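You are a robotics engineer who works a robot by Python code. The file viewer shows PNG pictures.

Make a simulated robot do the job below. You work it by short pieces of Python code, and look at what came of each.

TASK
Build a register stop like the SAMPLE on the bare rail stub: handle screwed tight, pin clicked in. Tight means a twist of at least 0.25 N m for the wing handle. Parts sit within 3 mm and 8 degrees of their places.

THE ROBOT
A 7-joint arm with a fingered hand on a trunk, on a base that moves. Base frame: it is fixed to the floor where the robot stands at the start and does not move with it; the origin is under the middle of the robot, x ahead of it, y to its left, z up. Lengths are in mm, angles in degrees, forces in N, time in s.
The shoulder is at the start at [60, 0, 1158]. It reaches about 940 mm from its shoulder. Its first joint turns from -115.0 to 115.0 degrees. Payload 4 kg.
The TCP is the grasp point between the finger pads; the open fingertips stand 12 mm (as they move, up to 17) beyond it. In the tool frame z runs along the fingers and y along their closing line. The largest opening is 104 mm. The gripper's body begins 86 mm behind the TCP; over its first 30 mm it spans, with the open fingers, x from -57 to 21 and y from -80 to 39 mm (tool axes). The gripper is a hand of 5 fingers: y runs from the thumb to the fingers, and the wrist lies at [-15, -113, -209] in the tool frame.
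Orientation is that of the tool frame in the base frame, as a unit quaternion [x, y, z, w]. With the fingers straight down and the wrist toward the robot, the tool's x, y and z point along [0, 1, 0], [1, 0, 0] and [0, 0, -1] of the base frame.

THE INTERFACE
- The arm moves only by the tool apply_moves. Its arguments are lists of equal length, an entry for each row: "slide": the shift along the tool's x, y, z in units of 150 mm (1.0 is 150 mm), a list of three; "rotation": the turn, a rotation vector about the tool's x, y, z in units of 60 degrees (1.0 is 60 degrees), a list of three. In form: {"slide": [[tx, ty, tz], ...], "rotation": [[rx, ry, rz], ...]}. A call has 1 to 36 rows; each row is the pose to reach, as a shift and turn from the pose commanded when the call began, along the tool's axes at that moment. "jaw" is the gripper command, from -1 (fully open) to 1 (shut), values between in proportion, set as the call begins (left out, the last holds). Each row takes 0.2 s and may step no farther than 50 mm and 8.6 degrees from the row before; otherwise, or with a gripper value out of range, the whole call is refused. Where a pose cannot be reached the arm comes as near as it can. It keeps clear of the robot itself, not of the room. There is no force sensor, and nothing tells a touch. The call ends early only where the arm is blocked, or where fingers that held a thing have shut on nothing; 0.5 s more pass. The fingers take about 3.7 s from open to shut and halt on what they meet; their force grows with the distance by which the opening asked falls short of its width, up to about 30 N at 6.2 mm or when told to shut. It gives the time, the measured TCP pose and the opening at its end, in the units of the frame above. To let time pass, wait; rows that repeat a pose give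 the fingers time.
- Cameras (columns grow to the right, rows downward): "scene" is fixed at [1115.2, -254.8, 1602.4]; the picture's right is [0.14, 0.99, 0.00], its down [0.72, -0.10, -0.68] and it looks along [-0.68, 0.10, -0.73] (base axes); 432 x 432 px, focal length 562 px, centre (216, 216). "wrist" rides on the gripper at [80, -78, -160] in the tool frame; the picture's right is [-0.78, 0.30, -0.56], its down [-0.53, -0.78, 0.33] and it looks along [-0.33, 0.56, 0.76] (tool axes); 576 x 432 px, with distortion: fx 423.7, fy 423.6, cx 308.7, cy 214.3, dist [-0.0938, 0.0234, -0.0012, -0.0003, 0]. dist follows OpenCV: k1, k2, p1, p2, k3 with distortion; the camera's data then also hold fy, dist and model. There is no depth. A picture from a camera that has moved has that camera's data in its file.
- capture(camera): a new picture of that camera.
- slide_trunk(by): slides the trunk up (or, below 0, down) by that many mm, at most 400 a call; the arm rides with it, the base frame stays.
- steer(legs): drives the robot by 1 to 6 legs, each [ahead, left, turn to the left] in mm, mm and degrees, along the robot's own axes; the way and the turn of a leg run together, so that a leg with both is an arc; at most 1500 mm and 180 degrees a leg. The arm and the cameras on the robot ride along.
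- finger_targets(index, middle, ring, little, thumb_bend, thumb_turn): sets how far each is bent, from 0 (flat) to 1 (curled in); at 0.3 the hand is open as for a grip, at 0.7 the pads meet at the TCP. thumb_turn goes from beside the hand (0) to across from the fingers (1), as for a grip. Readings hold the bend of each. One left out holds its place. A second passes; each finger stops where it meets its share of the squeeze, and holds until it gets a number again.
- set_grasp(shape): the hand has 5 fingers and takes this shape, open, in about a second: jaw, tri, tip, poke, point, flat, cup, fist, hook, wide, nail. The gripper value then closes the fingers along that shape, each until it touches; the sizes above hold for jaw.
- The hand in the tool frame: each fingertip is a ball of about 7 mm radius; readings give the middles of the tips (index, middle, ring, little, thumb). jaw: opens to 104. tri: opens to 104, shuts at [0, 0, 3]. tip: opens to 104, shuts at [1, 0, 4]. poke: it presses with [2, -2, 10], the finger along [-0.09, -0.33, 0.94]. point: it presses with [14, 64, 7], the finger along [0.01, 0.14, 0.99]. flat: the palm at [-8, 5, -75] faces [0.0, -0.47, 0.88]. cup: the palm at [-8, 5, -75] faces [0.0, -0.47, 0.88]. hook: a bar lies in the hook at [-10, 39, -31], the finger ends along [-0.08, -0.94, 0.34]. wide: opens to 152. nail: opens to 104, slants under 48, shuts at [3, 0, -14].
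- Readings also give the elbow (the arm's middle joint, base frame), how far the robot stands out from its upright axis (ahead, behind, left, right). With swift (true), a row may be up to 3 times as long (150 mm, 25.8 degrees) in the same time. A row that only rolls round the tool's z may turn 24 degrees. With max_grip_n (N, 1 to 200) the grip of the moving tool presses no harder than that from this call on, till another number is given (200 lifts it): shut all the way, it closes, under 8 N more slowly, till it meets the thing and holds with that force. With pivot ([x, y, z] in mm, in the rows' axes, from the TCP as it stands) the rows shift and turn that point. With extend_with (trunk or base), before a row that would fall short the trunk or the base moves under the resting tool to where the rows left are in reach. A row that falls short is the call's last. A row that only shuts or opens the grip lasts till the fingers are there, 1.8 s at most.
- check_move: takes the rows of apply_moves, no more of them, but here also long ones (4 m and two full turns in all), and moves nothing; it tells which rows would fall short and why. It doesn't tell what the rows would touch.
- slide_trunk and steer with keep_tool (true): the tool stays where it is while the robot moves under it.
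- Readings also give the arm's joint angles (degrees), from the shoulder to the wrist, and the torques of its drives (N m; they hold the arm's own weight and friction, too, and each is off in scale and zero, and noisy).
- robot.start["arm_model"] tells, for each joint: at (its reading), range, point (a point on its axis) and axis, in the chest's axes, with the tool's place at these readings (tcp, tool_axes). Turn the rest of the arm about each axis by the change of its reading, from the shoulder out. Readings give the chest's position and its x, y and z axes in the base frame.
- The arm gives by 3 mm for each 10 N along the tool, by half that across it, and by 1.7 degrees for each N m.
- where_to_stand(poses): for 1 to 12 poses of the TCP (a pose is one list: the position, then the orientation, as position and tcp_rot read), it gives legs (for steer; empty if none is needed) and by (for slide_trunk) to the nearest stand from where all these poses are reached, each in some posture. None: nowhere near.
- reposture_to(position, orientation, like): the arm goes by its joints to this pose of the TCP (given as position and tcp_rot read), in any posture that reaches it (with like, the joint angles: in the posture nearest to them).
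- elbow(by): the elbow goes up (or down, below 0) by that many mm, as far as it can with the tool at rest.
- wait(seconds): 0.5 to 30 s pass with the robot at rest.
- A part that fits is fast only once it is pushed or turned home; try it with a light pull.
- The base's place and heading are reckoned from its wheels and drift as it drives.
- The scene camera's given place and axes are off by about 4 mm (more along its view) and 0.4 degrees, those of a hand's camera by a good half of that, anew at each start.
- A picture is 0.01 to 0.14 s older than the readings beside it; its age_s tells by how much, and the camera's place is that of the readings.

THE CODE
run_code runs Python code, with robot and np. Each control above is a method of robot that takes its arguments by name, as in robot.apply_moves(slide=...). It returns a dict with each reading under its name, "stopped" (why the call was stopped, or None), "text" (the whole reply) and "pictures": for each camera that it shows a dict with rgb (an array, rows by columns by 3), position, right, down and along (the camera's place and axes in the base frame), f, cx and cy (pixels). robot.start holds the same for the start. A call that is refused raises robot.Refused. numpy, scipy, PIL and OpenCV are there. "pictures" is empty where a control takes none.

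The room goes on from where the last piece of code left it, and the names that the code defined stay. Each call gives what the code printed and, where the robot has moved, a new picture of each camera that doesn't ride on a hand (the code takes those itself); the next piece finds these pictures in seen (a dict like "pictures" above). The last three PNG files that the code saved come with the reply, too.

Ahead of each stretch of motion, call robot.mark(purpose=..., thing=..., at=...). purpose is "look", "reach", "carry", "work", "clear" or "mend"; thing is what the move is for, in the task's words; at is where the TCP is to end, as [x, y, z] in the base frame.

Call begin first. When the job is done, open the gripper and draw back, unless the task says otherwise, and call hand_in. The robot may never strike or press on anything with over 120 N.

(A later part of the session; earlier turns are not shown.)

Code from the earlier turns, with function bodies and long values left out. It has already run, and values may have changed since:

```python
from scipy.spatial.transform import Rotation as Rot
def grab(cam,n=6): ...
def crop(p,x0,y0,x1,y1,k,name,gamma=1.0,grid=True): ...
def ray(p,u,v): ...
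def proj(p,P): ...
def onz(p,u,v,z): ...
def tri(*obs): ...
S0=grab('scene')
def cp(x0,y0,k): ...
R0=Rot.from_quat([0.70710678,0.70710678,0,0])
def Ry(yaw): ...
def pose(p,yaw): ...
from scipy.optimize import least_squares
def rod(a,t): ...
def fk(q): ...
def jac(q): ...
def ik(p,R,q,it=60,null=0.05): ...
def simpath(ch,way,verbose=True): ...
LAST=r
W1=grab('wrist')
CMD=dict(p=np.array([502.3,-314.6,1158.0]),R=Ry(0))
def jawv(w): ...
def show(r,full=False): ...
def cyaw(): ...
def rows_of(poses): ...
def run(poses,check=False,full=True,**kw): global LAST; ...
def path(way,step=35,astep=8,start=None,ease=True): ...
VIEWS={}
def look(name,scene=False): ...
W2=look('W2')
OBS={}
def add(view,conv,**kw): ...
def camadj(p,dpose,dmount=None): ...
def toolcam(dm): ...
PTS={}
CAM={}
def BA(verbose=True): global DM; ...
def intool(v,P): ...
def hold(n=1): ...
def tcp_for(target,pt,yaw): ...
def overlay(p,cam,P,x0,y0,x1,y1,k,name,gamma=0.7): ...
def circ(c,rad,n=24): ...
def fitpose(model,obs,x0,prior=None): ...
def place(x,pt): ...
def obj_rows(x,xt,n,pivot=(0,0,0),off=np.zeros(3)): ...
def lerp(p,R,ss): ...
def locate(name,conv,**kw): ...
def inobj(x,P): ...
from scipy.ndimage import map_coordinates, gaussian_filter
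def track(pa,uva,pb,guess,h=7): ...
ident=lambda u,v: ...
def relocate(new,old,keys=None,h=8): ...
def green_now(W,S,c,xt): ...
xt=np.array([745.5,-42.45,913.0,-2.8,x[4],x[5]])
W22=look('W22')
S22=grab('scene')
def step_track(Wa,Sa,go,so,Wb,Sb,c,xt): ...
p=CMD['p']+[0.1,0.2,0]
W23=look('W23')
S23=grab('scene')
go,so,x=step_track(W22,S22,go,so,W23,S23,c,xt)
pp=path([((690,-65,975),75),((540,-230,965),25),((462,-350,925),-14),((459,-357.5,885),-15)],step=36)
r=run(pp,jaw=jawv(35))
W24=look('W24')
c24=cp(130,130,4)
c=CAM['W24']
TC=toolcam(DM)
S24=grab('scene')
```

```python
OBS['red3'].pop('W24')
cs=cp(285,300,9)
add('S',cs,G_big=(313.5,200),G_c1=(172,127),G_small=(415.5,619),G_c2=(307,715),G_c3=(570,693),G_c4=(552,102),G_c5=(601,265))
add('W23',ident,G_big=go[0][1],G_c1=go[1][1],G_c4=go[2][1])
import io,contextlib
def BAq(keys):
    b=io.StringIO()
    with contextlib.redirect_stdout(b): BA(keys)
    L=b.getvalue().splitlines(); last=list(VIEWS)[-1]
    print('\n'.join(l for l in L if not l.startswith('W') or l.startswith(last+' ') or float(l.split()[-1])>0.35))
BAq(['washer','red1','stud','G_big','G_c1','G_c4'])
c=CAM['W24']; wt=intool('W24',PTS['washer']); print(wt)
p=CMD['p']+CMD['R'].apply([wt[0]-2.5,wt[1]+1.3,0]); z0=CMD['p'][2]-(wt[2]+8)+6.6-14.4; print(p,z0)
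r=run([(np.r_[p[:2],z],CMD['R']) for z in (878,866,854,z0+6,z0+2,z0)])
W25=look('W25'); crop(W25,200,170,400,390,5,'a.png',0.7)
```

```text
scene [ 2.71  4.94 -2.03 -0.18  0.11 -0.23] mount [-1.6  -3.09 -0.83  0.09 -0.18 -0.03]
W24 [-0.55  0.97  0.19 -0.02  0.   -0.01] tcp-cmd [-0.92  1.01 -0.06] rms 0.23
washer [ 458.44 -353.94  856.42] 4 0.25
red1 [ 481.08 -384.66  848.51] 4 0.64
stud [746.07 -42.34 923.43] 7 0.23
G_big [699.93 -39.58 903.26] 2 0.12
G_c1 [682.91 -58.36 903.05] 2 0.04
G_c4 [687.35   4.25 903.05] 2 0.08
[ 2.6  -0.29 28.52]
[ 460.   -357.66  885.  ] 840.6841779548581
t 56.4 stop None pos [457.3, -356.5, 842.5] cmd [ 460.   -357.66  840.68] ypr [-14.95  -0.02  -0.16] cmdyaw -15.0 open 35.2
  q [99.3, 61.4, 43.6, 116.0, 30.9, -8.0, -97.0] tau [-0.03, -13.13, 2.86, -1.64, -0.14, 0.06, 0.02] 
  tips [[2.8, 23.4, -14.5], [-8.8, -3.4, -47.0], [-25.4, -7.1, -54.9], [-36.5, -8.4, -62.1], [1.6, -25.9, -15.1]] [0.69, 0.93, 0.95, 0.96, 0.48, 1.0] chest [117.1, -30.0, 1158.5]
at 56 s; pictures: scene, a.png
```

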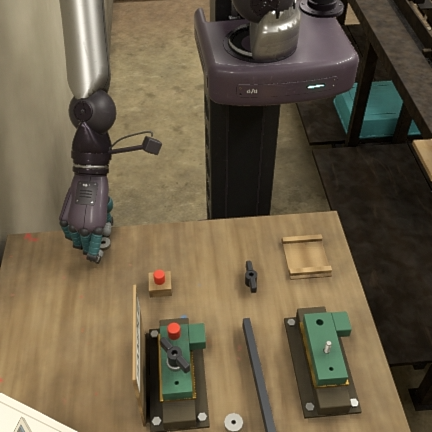

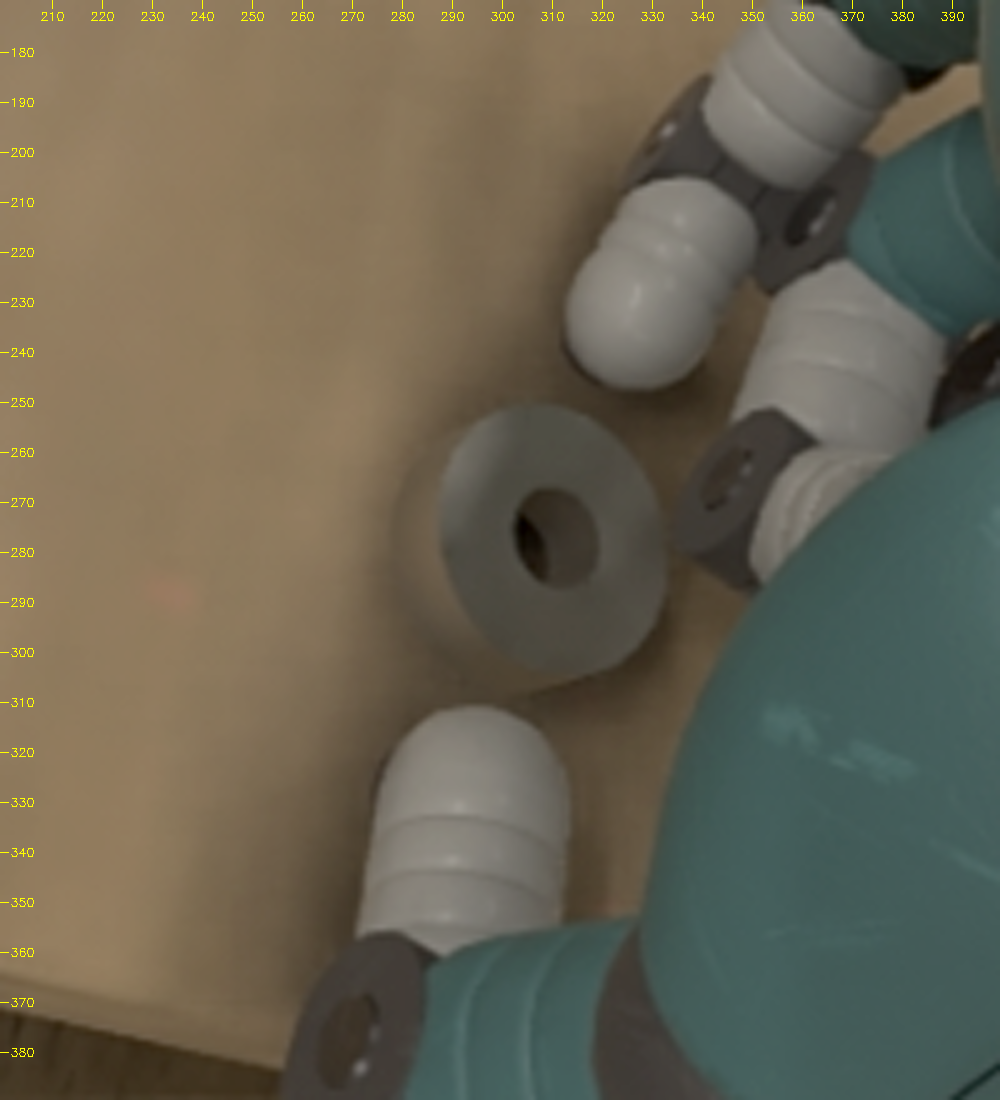

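```python
r=run(hold(1),jaw=1,max_grip_n=5)
W26=look('W26'); crop(W26,250,200,370,350,7,'a.png',0.6)
```

```text
t 58.4 stop None pos [457.3, -356.7, 842.5] cmd [ 460.   -357.66  840.68] ypr [-14.95  -0.02  -0.16] cmdyaw -15.0 open 19.1
  q [99.3, 61.4, 43.7, 116.0, 30.9, -8.0, -97.0] tau [-0.55, -13.58, 2.67, -1.17, -0.08, 0.0, 0.04] 
  tips [[4.2, 12.6, -14.0], [-8.7, -2.4, -52.7], [-25.1, -6.5, -60.2], [-36.3, -7.5, -66.7], [2.1, -19.8, -15.0]] [0.74, 0.97, 0.98, 1.0, 0.5, 1.0] chest [117.1, -30.0, 1158.5]
at 58 s; pictures: scene, a.png
```

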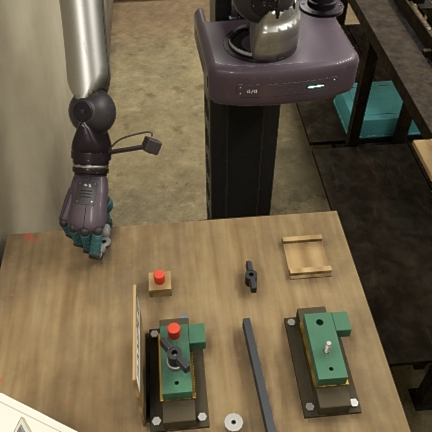

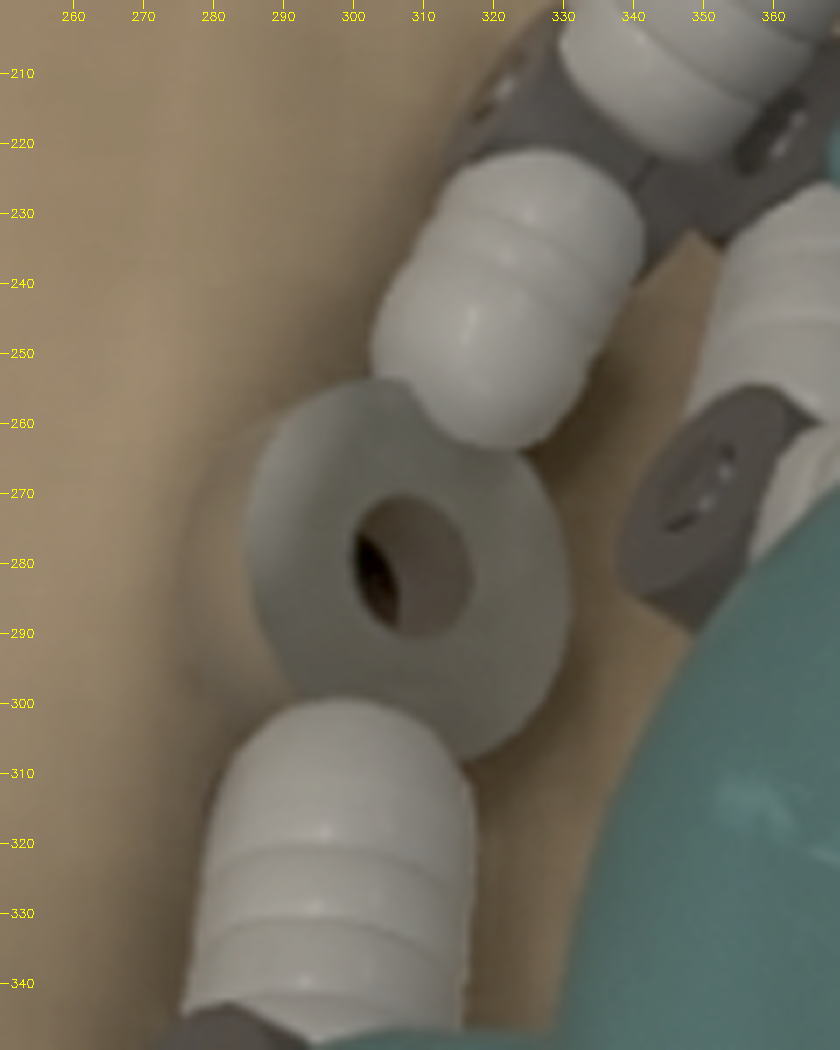

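```python
robot.mark(purpose='carry',thing='washer',at=[744,-45,897])
p=CMD['p'].copy()
r=run([(p+[0,0,d],CMD['R']) for d in (4,12,20,28)])
W27=look('W27'); crop(W27,250,200,370,350,7,'a.png',0.6)
```

```text
t 59.8 stop None pos [458.3, -356.9, 869.9] cmd [ 460.   -357.66  868.68] ypr [-14.86   0.14  -0.18] cmdyaw -15.0 open 18.4
  q [98.5, 55.3, 43.4, 117.4, 32.9, -4.7, -94.8] tau [-0.61, -14.3, 3.11, -2.35, 0.01, 0.07, 0.1] 
  tips [[4.2, 12.6, -14.0], [-9.2, -2.8, -57.0], [-25.2, -5.3, -64.2], [-37.2, -5.6, -68.7], [2.1, -19.8, -15.0]] [0.73, 1.0, 1.0, 1.0, 0.5, 1.0] chest [117.3, -30.0, 1158.5]
at 60 s; pictures: scene, a.png
```

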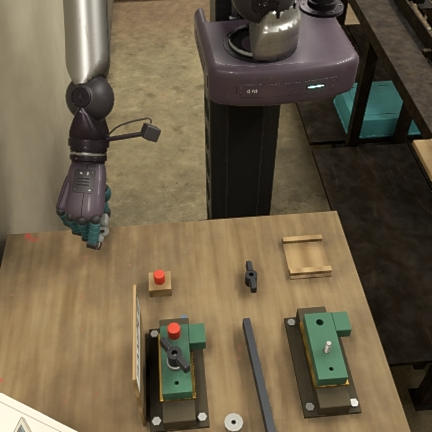

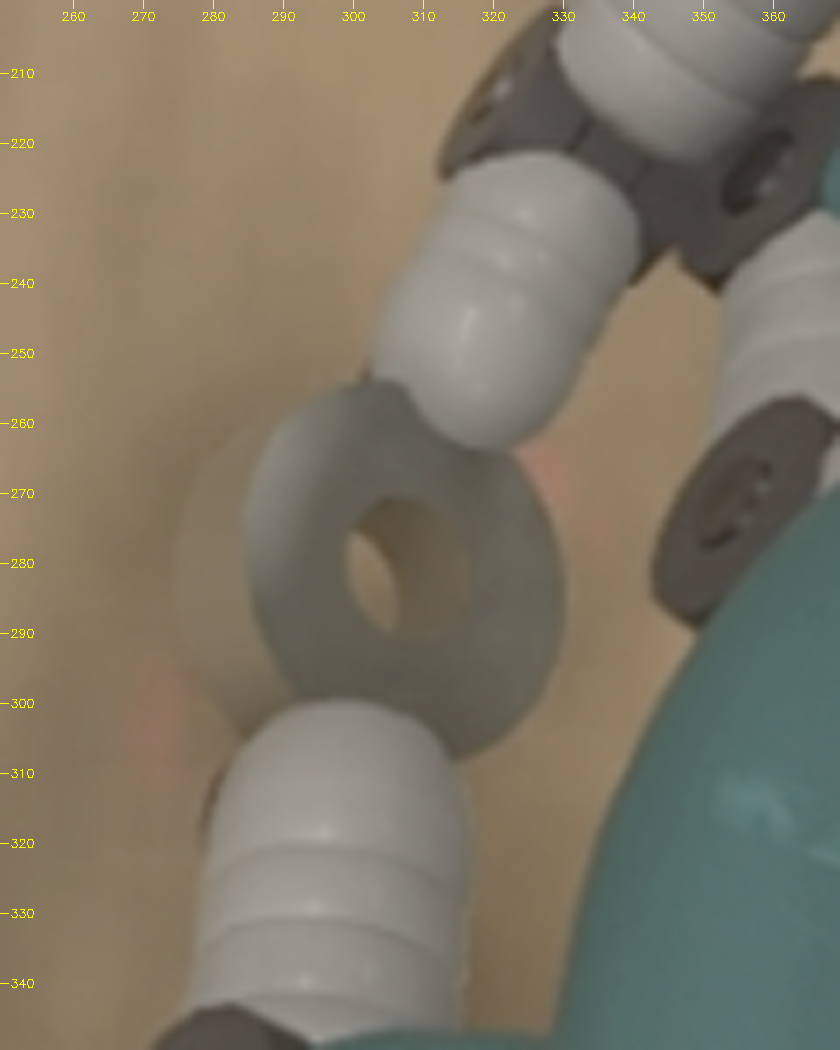

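```python
TC=toolcam(DM); wt=onz(TC,*cp(250,200,7)(408,567),-14.3); print(wt)
yaw=-82; pc=tcp_for(PTS['stud']+[0,0,15],wt,yaw)-np.array([-1.2,1.2,0.9]); print(pc)
pp=path([((475,-338,925),-18),((600,-160,955),-50),(pc+[-12,-8,22],yaw+2),(pc,yaw)],step=30)
run(pp,check=True); r=run(pp)
W28=look('W28'); S28=grab('scene')
crop(W28,0,0,576,432,2,'c.png',0.8);crop(W28,240,220,360,340,8,'a.png',0.6); crop(S28,300,305,365,370,15,'b.png',0.8)
```

```text
[  3.22  -3.67 -14.3 ]
[744.6  -47.62 923.23]
every row is in reach
fingertips at the last pose, as now bent (base frame): [[748.0, -58.0, 938.0], [733.0, -45.0, 981.0], [717.0, -45.0, 988.0], [705.0, -45.0, 993.0], [741.0, -26.0, 939.0]]
t 64.3 stop None pos [744.2, -46.9, 924.3] cmd [744.6  -47.62 923.23] ypr [-81.51   0.12  -0.11] cmdyaw -82.0 open 17.9
  q [19.3, 65.1, 49.9, 78.3, 96.3, -83.3, -48.7] tau [0.08, -19.41, 3.38, -4.17, -0.67, -0.59, 0.05] 
  tips [[4.2, 12.6, -14.0], [-9.2, -2.8, -57.0], [-25.2, -5.3, -64.2], [-37.2, -5.6, -68.7], [3.6, -19.6, -15.0]] [0.73, 1.0, 1.0, 1.0, 0.5, 1.0] chest [117.1, -28.0, 1158.1]
at 64 s; pictures: scene, c.png, a.png, b.png
```

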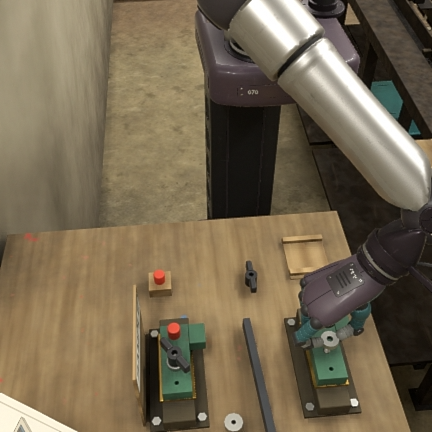

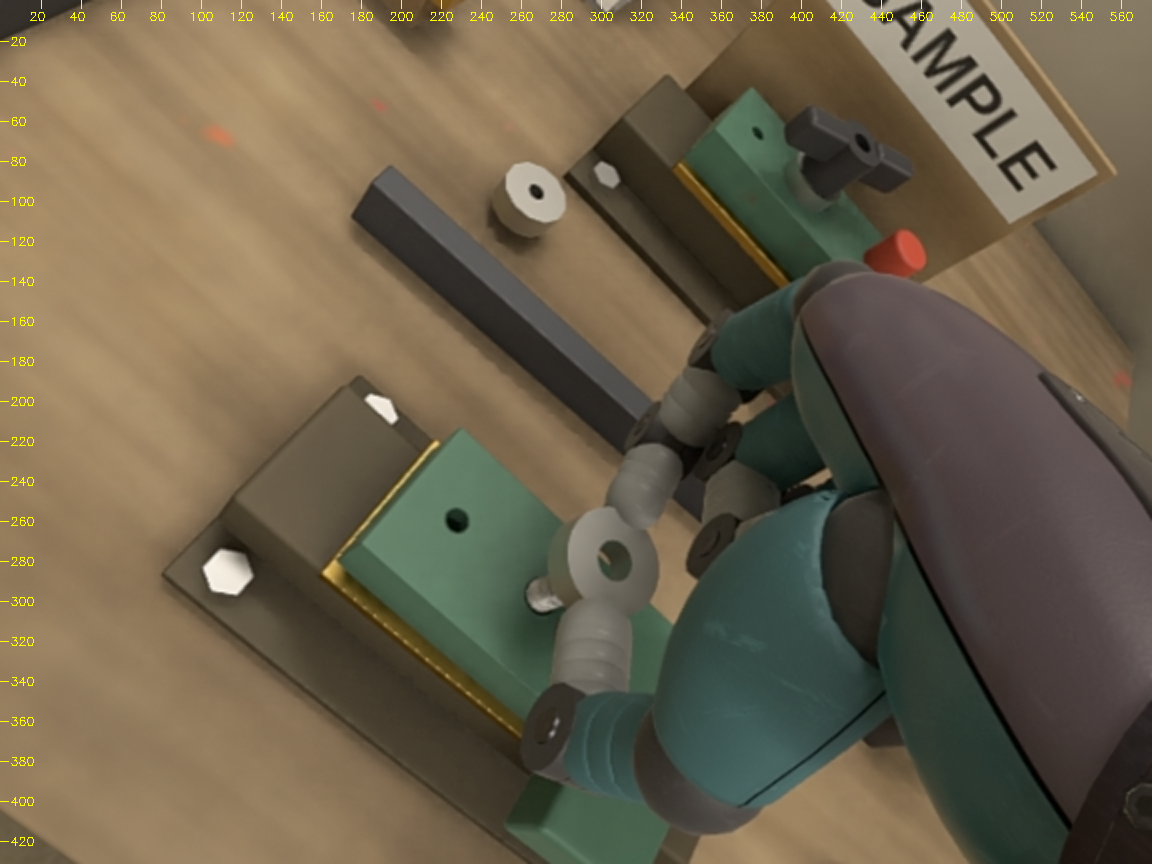

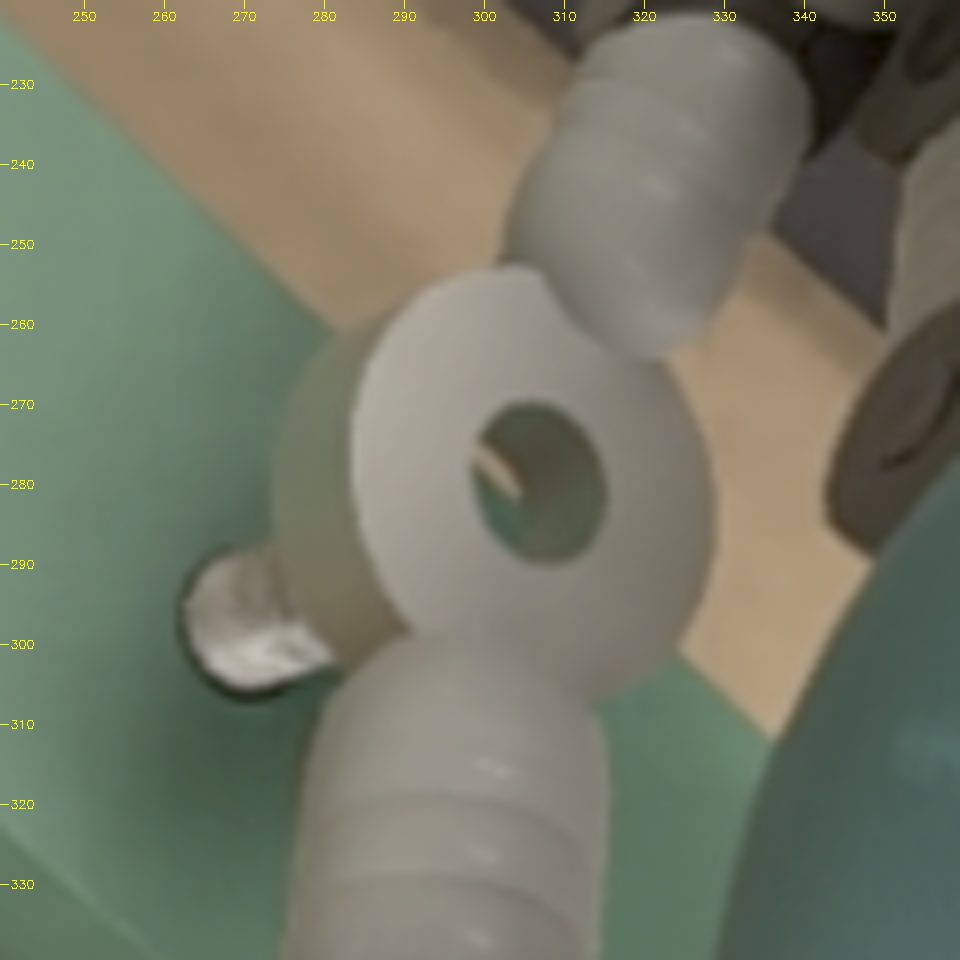

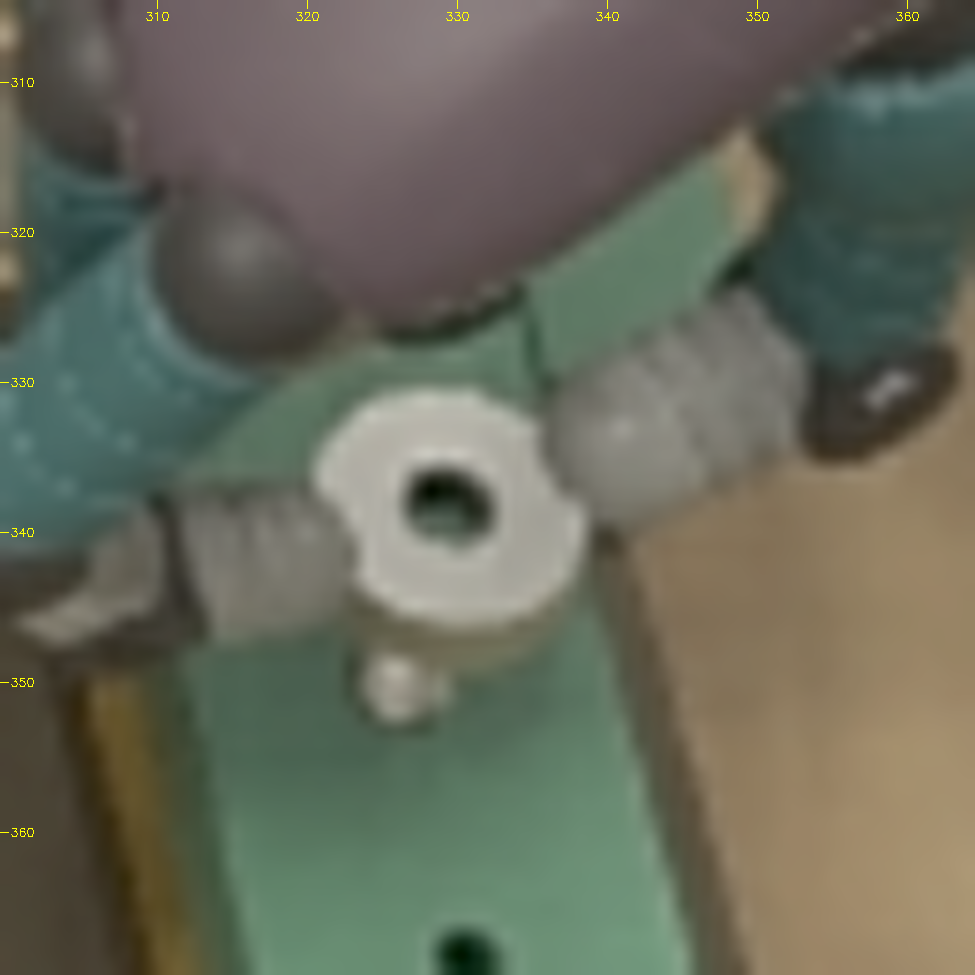

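```python
crop(W28,75,180,255,320,6,'a.png',0.7); crop(W28,240,30,470,150,5,'b.png',0.7)
```

```text
at 64 s; pictures: a.png, b.png
```

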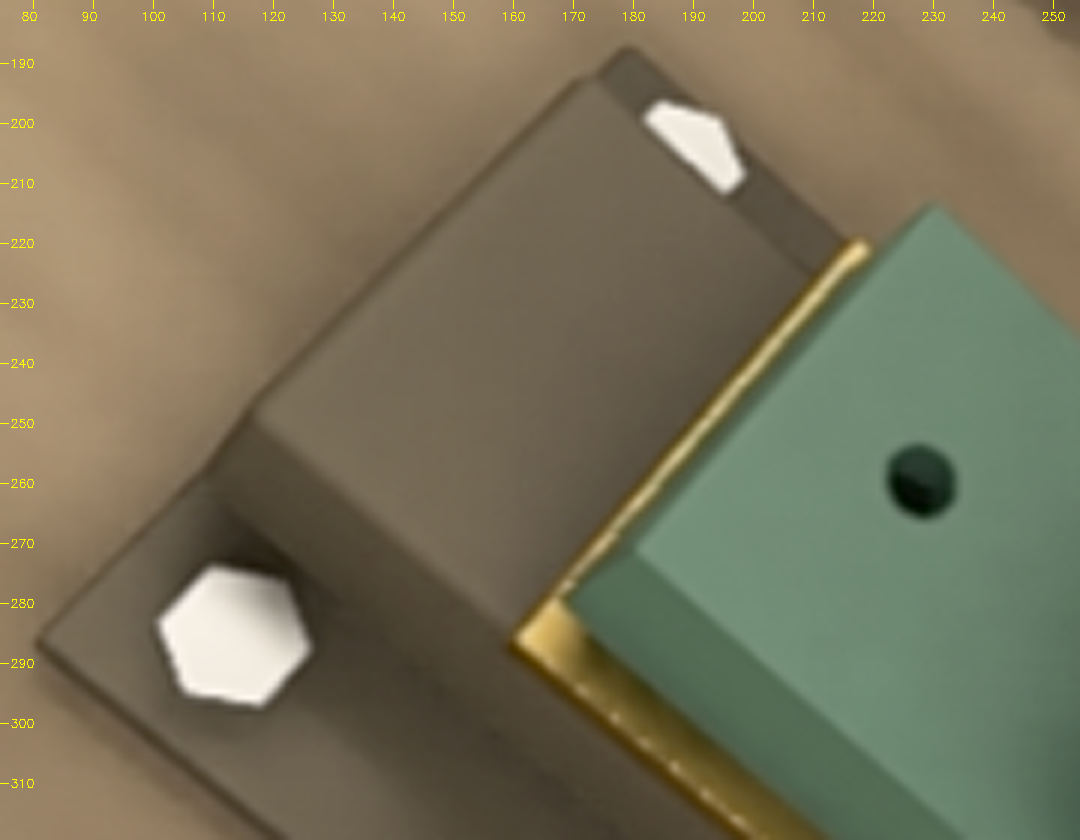

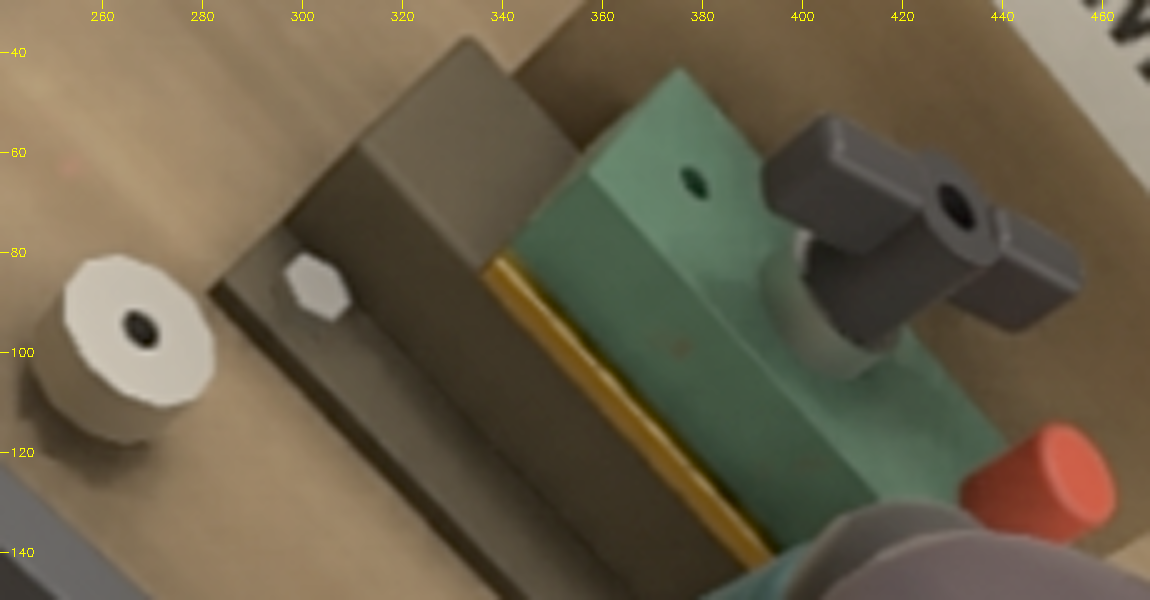

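```python
add('W28',cp(75,180,6),bolt4=(234.5,635.5),rail_c3=(247,409),rail_c4=(585,72),base_c4=(629,42),G_small=(921.5,481.5),G_c3=(633,549),G_c2=(935,201))
add('W28',cp(240,30,5),spacer=(141,330),S_b3=(317.5,287),S_small=(695,183),S_handle=(957,207),S_pin=(1078,475))
BAq(['stud','dowel','G_small','G_big','G_c2','G_c3','S_handle','S_pin','S_small','handle','red1']); c=CAM['W28']
def edgefit(items,x0,prior,iters=(3,2,1.5),draw=None):
    """items: (picture, cam, pts(N,3), tangents(N,3)) in object frame"""
    x=np.array(x0,float)
    for rng in iters:
        data=[]
        for pic,cam,P,T in items:
            uv=proj(cam,place(x,P)); t=proj(cam,place(x,P+0.1*T))-uv; t/=np.linalg.norm(t,axis=1)[:,None]; n=np.stack([-t[:,1],t[:,0]],1)
            s=np.arange(-rng-1,rng+1.01,0.1); Q=uv[:,None]+s[None,:,None]*n[:,None]; I=pic['rgb'].astype(float)
            V=np.stack([map_coordinates(I[...,k],[Q[...,1],Q[...,0]],order=3,mode='nearest') for k in range(3)],-1)
            G=np.linalg.norm(V[:,10:]-V[:,:-10],axis=-1)[:,5:-5]; ss=s[10:-10]; j=G.argmax(1); g=G.max(1); ok=(j>0)&(j<len(ss)-1)&(g>4)
            data.append((cam,P[ok],(uv+ss[j][:,None]*n)[ok],n[ok],np.minimum(g[ok]/20,1)))
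        f=lambda y:np.concatenate([np.sum((proj(cam,place(y,P))-q)*n,1)*w/0.4 for cam,P,q,n,w in data if len(P)]+[(y-np.array(x0))/np.array(prior)])
        so=least_squares(f,x,loss='soft_l1'); x=so.x
    print('edgefit',x,'sd',np.sqrt(np.diag(np.linalg.pinv(so.jac.T@so.jac))),'n',[len(d[1]) for d in data],'rms %.2f'%(0.4*np.sqrt(np.mean(so.fun**2)))); return x
def arc(rad,z=0,a0=0,a1=360,st=10,c=(0,0)):
    a=np.radians(np.arange(a0,a1,st)); return np.stack([c[0]+rad*np.cos(a),c[1]+rad*np.sin(a),0*a+z],1),np.stack([-np.sin(a),np.cos(a),0*a],1)
def cat(*L): return np.vstack([l[0] for l in L]),np.vstack([l[1] for l in L])
P,e=tri((c,*cp(240,220,8)(540,482)),(CAM['S'],*cp(300,305,15)(450,508))); print(P,e,intool('W28',P))
WM=cat(arc(4.3,0,st=15),arc(12,0,-45,60),arc(12,0,150,230)); WMs=cat(arc(12,0,-45,55,15),arc(12,0,140,235,15)); WB=arc(12,-8,10,85)
x=edgefit([(W28,c,*cat(WM,WB)),(S28,CAM['S'],*WMs)],np.r_[P,0,0,0],[2,2,2,.01,5,5])
overlay(W28,c,np.vstack([place(x,cat(WM,WB)[0]),circ(np.r_[PTS['stud'][:2],903.3],4)]),240,220,360,340,8,'a.png',0.6)
overlay(S28,CAM['S'],np.vstack([place(x,WM[0]),circ(np.r_[PTS['stud'][:2],903.3],4)]),310,320,350,360,20,'b.png',0.8)
```

```text
scene [ 2.65  4.87 -2.   -0.18  0.11 -0.23] mount [-1.61 -3.1  -0.85  0.1  -0.18 -0.03]
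W28 [-0.14  0.01 -0.56  0.01 -0.01 -0.03] tcp-cmd [-0.04  0.95  1.1 ] rms 0.10
handle [ 575.67 -114.79  870.75] 3 0.25
S_pin [ 689.13 -249.07  920.76] 5 0.29
S_handle [ 735.24 -251.67  934.07] 5 0.24
red1 [ 481.06 -384.66  848.53] 4 0.64
dowel [774.07 -43.76 894.32] 4 0.26
S_small [ 763.18 -253.28  903.59] 3 0.14
stud [746.07 -42.35 923.45] 7 0.23
G_big [699.93 -39.6  903.31] 2 0.12
G_small [773.48 -44.16 903.26] 2 0.00
G_c2 [786.05 -64.64 903.5 ] 2 0.18
G_c3 [788.53 -24.98 903.52] 2 0.12
[747.36 -43.27 937.37] [0.19, 0.19] [  3.25  -2.95 -13.05]
edgefit [747.21 -43.09 937.64   0.    -1.12   0.45] sd [0.16 0.22 0.37 0.01 0.7  1.1 ] n [51, 14] rms 0.28
at 64 s; pictures: a.png, b.png
```

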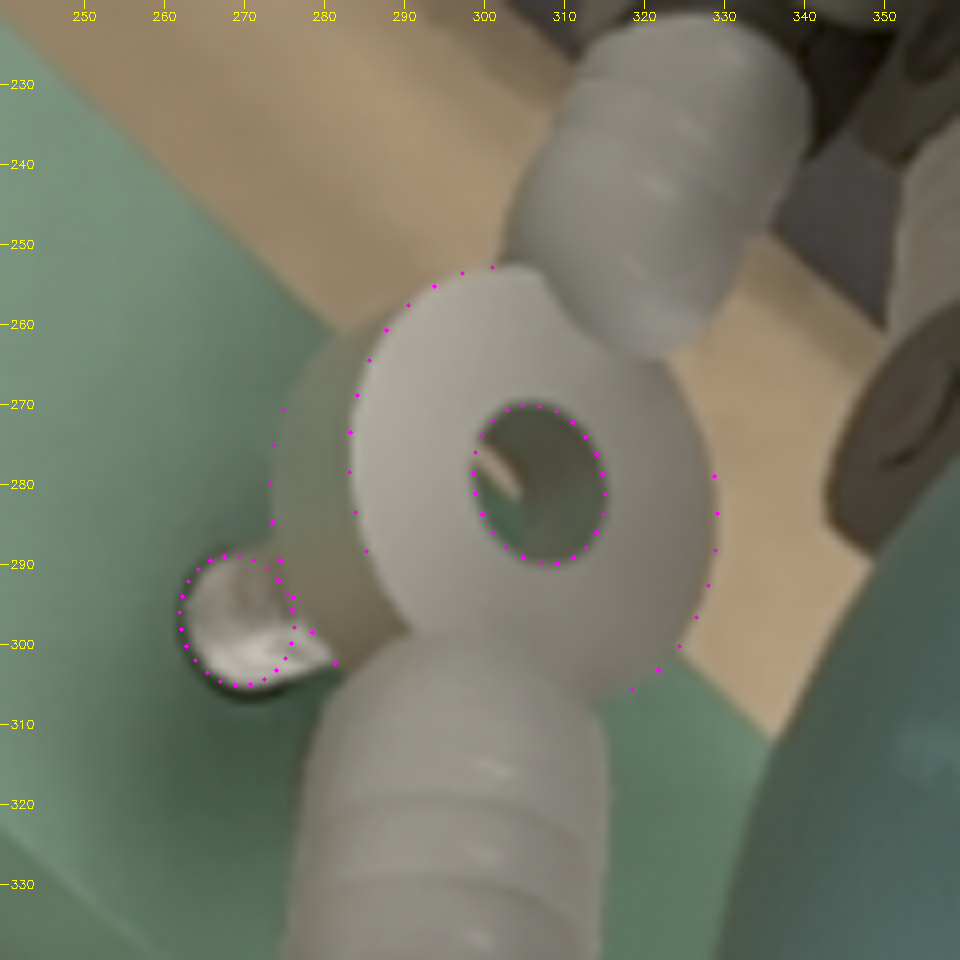

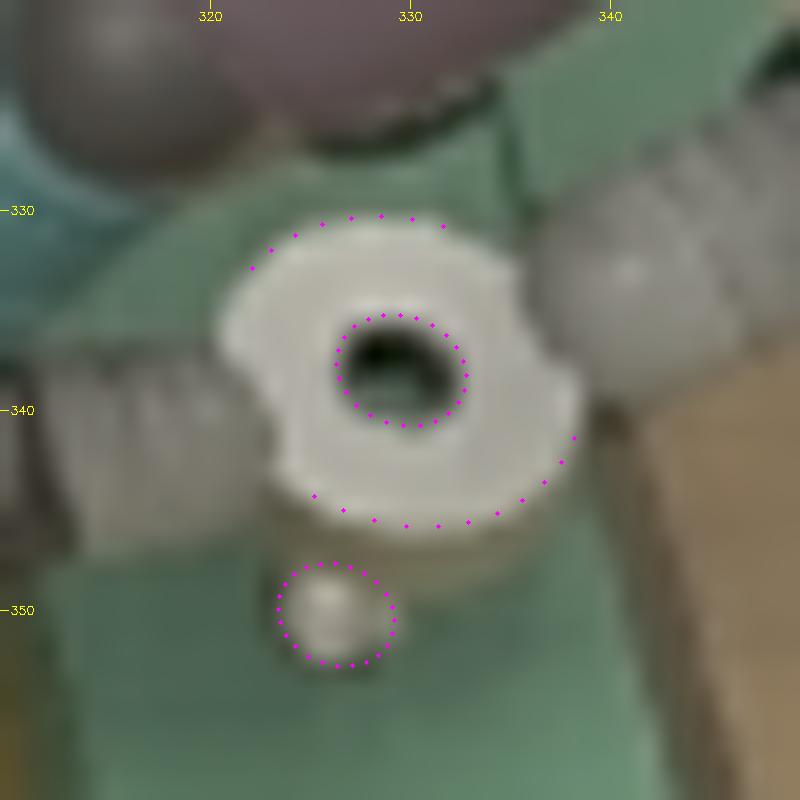

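```python
p=CMD['p']+[-1.3,0.75,0]
r=run([(p+[0,0,d],CMD['R']) for d in (-3,-5)])
W29=look('W29');S29=grab('scene'); c=relocate('W29','W28')
x=edgefit([(W29,c,*cat(WM,WB)),(S29,CAM['S'],*WMs)],np.r_[PTS['stud'][:2],932.6,0,0,0],[2,2,2,.01,5,5]); print(intool('W29',x[:3]),place(x,[0,0,-8])-PTS['stud'])
overlay(W29,c,np.vstack([place(x,cat(WM,WB)[0]),circ(np.r_[PTS['stud'][:2],903.3],4)]),240,220,360,340,8,'a.png',0.6)
```

```text
t 65.1 stop None pos [741.3, -45.8, 920.1] cmd [743.3  -46.87 918.23] ypr [-82.2    0.13  -0.22] cmdyaw -82.0 open 17.9
  q [19.2, 65.5, 49.7, 78.4, 96.4, -83.3, -47.9] tau [-0.43, -18.66, 3.34, -4.74, -0.68, -0.61, 0.07] 
  tips [[4.2, 12.6, -14.0], [-9.2, -2.8, -57.0], [-25.2, -5.3, -64.2], [-37.2, -5.6, -68.7], [3.6, -19.6, -15.0]] [0.73, 1.0, 1.0, 1.0, 0.5, 1.0] chest [117.2, -27.9, 1158.1]
W29 d [-0.17 -0.44  0.69 -0.02 -0.02  0.05] tcp [742.46 -46.44 919.95] tcp-cmd [-0.83  0.44  1.72] res 0.19
edgefit [745.09 -42.97 933.1    0.    -1.04   0.36] sd [0.17 0.22 0.39 0.01 0.71 1.07] n [50, 14] rms 0.30
[  3.05  -3.06 -13.16] [-0.84 -0.58  1.65]
at 65 s; pictures: scene, a.png
```

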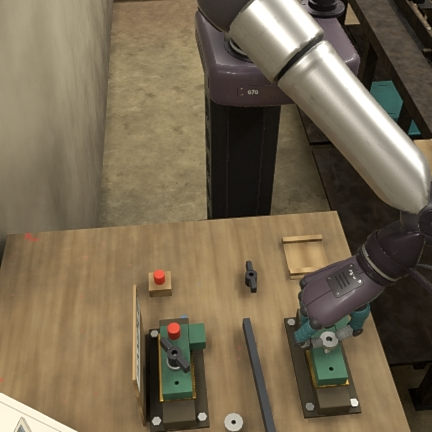

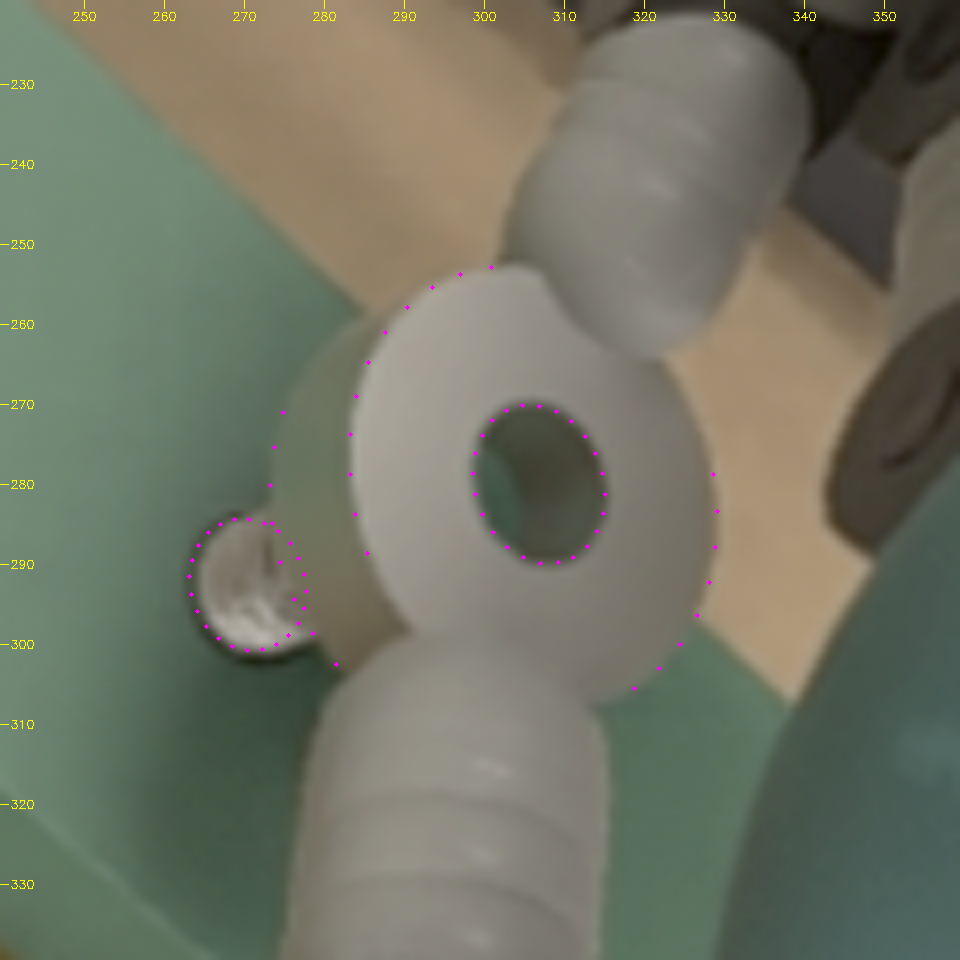

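```python
def washer_now(n,z):
    global x,c
    W=look(n);S=grab('scene'); c=relocate(n,'W28')
    x=edgefit([(W,c,*cat(WM,WB)),(S,CAM['S'],*WMs)],np.r_[c['tcp']+c['Rt']@[3.05,-3.06,-13.16],0,0,0],[2,2,2,.01,5,5]); e=place(x,[0,0,-8])-PTS['stud']; print(intool(n,x[:3]),e)
    overlay(W,c,np.vstack([place(x,cat(WM,WB)[0]),circ(PTS['stud'],3.2)]),240,220,360,340,8,'a.png',0.6); return e
p=CMD['p']+[0.7,0.5,-1]
r=run([(p,CMD['R'])]); e=washer_now('W30',932)
if np.hypot(*e[:2])<0.45:
    p=CMD['p']-[e[0]*0.6,e[1]*0.6,0]
    r=run([(p+[0,0,d],CMD['R']) for d in (-1.5,-3.5,-5.5)]); e=washer_now('W31',927)
```

```text
t 65.6 stop None pos [740.3, -46.0, 918.9] cmd [744.   -46.37 917.23] ypr [-82.2    0.13  -0.22] cmdyaw -82.0 open 17.9
  q [19.1, 65.6, 49.6, 78.3, 96.3, -83.3, -47.8] tau [-0.6, -18.49, 3.2, -4.72, -0.7, -0.65, 0.13] 
  tips [[4.2, 12.6, -14.0], [-9.2, -2.8, -57.0], [-25.2, -5.3, -64.2], [-37.2, -5.6, -68.7], [3.6, -19.6, -15.0]] [0.73, 1.0, 1.0, 1.0, 0.5, 1.0] chest [117.2, -27.9, 1158.1]
W30 d [ 0.23 -1.22 -0.08  0.06 -0.07  0.05] tcp [742.57 -46.19 919.25] tcp-cmd [-1.43  0.18  2.03] res 0.21
edgefit [745.22 -42.73 932.46   0.    -0.94   0.39] sd [0.16 0.22 0.37 0.01 0.72 1.07] n [49, 14] rms 0.26
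[  3.07  -3.08 -13.22] [-0.72 -0.33  1.01]
at 66 s; pictures: scene, a.png
```

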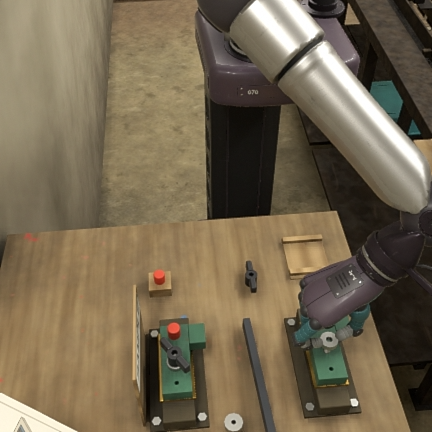

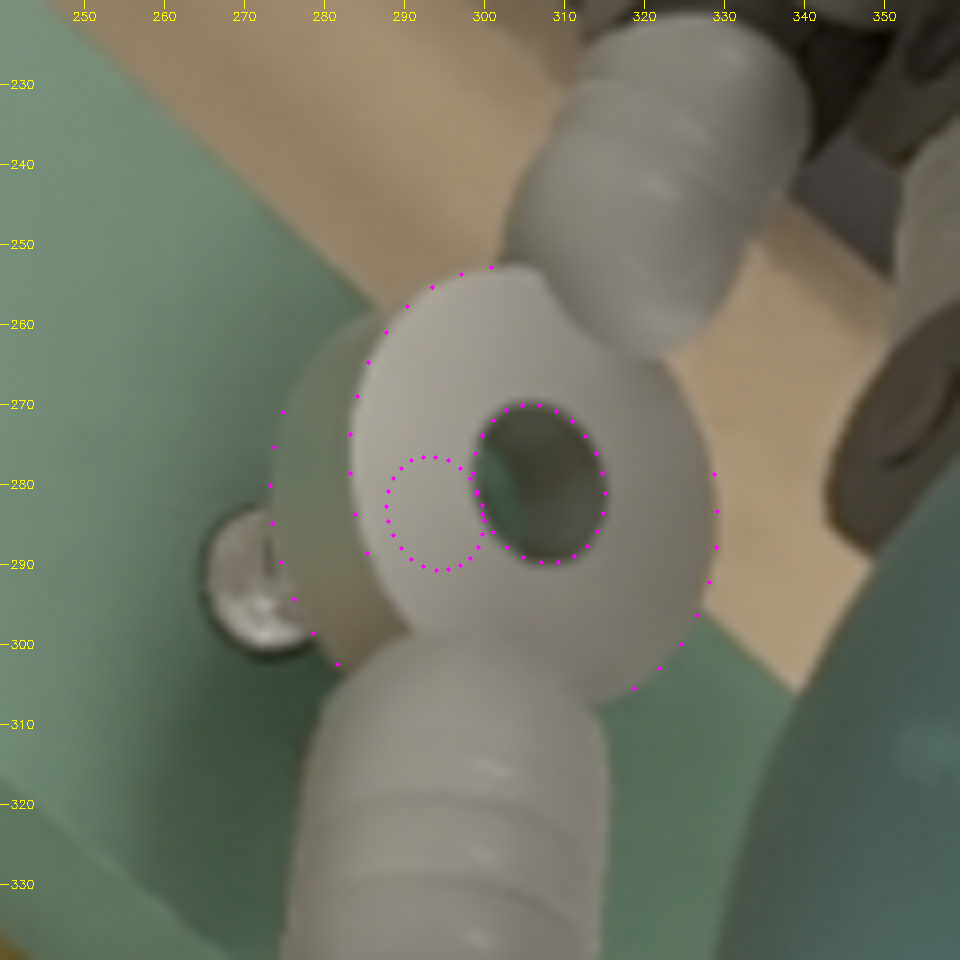

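```python
p=CMD['p']+[0.7,0.35,0]
r=run([(p+[0,0,d],CMD['R']) for d in (-0.3,-1.3,-2.5,-3.5)]); e=washer_now('W31',929)
```

```text
t 66.7 stop None pos [742.3, -45.9, 914.8] cmd [744.7  -46.02 913.73] ypr [-82.2    0.13  -0.22] cmdyaw -82.0 open 17.9
  q [18.7, 66.2, 49.4, 78.0, 96.1, -83.2, -47.7] tau [-0.61, -18.77, 3.49, -4.45, -0.65, -0.54, 0.12] 
  tips [[4.2, 14.8, -13.8], [-9.2, -2.8, -57.0], [-25.2, -5.3, -64.2], [-37.2, -5.6, -68.7], [3.6, -19.6, -15.0]] [0.73, 1.0, 1.0, 1.0, 0.5, 1.0] chest [117.2, -27.9, 1158.1]
W31 d [ 0.25 -0.25  0.65  0.06 -0.07  0.02] tcp [743.51 -45.04 914.8 ] tcp-cmd [-1.19  0.98  1.07] res 0.55
edgefit [746.23 -41.55 928.16  -0.    -0.77   0.54] sd [0.16 0.21 0.36 0.01 0.7  1.05] n [49, 14] rms 0.24
[  3.14  -3.07 -13.37] [ 0.26  0.87 -3.28]
at 67 s; pictures: scene, a.png
```

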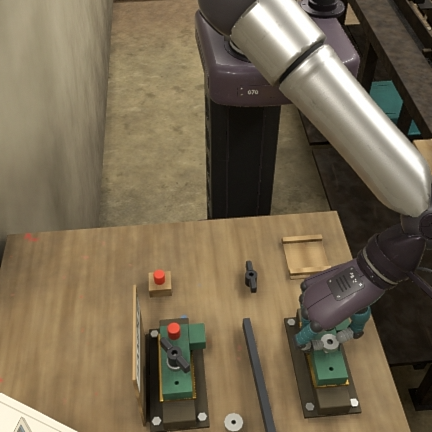

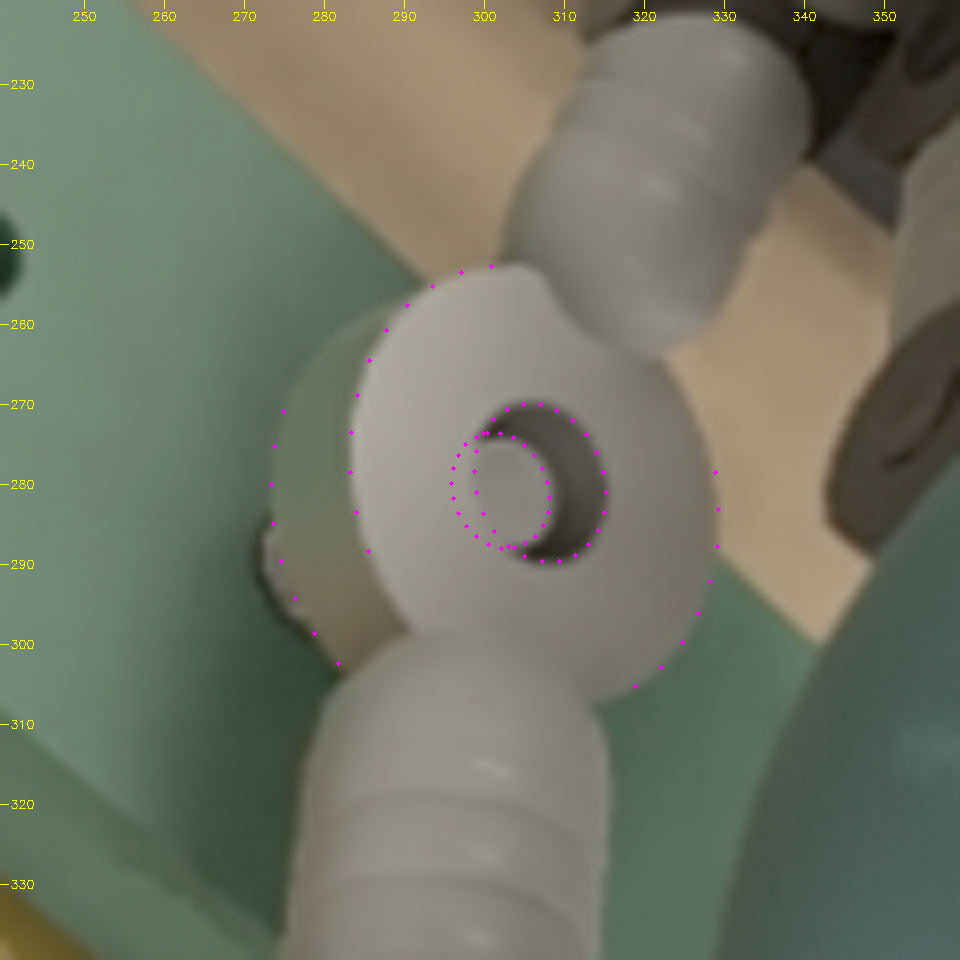

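```python
p=CMD['p']+[-0.15,-0.55,0]
r=run([(p+[0,0,d],CMD['R']) for d in (-3,-7,-11,-14.5,-16.3)])
W32=look('W32')
robot.mark(purpose='clear',thing='washer',at=[743,-46,945])
r=run(hold(1),jaw=jawv(38))
W33=look('W33'); S33=grab('scene'); c=relocate('W33','W31')
x=edgefit([(W33,c,*cat(arc(12,0,-45,120),arc(12,0,150,200),WB)),(S33,CAM['S'],*WMs)],np.r_[PTS['stud'][:2],911.4,0,0,0],[2,2,2,.01,5,5])
crop(W32,240,220,360,340,6,'a.png',0.6);crop(W33,200,180,380,360,5,'b.png',0.6)
overlay(W2,CAM['W2'],np.vstack([circ(PTS['handle'],9),circ(PTS['handle'],4),circ(PTS['handle']-[0,0,22.3],9)]),175,235,255,285,14,'c.png',0.6)
```

```text
t 68.1 stop None pos [742.3, -44.6, 897.1] cmd [744.55 -46.57 897.43] ypr [-82.2    0.13  -0.22] cmdyaw -82.0 open 17.6
  q [18.4, 67.7, 48.5, 77.9, 95.2, -82.1, -46.5] tau [-0.14, -18.83, 3.04, -3.89, -0.49, -0.69, 0.06] 
  tips [[4.7, 12.5, -15.1], [-9.2, -2.8, -57.0], [-25.2, -5.3, -64.2], [-37.2, -5.6, -68.7], [1.8, -20.6, -14.8]] [0.73, 1.0, 1.0, 1.0, 0.5, 1.0] chest [117.1, -27.9, 1158.2]
t 69.5 stop None pos [742.0, -44.1, 896.6] cmd [744.55 -46.57 897.43] ypr [-82.09   0.13  -0.22] cmdyaw -82.0 open 40.4
  q [18.4, 67.7, 48.5, 77.9, 95.2, -82.0, -46.5] tau [-0.18, -19.4, 2.97, -4.43, -0.81, -0.89, 0.14] 
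  tips [[1.2, 27.3, -13.5], [-9.4, -3.7, -46.8], [-24.7, -8.2, -57.2], [-36.6, -7.8, -63.0], [0.7, -29.3, -14.1]] [0.65, 0.93, 0.96, 0.97, 0.41, 1.0] chest [117.1, -27.8, 1158.1]
W33 d [-0.38 -1.3   0.37  0.05 -0.1   0.01] tcp [742.45 -45.15 897.91] tcp-cmd [-2.1   1.42  0.48] res 1.05
edgefit [744.97 -42.17 911.36   0.     0.18   0.5 ] sd [0.16 0.2  0.37 0.01 0.65 1.  ] n [29, 14] rms 0.19
at 70 s; pictures: scene, a.png, b.png, c.png
```

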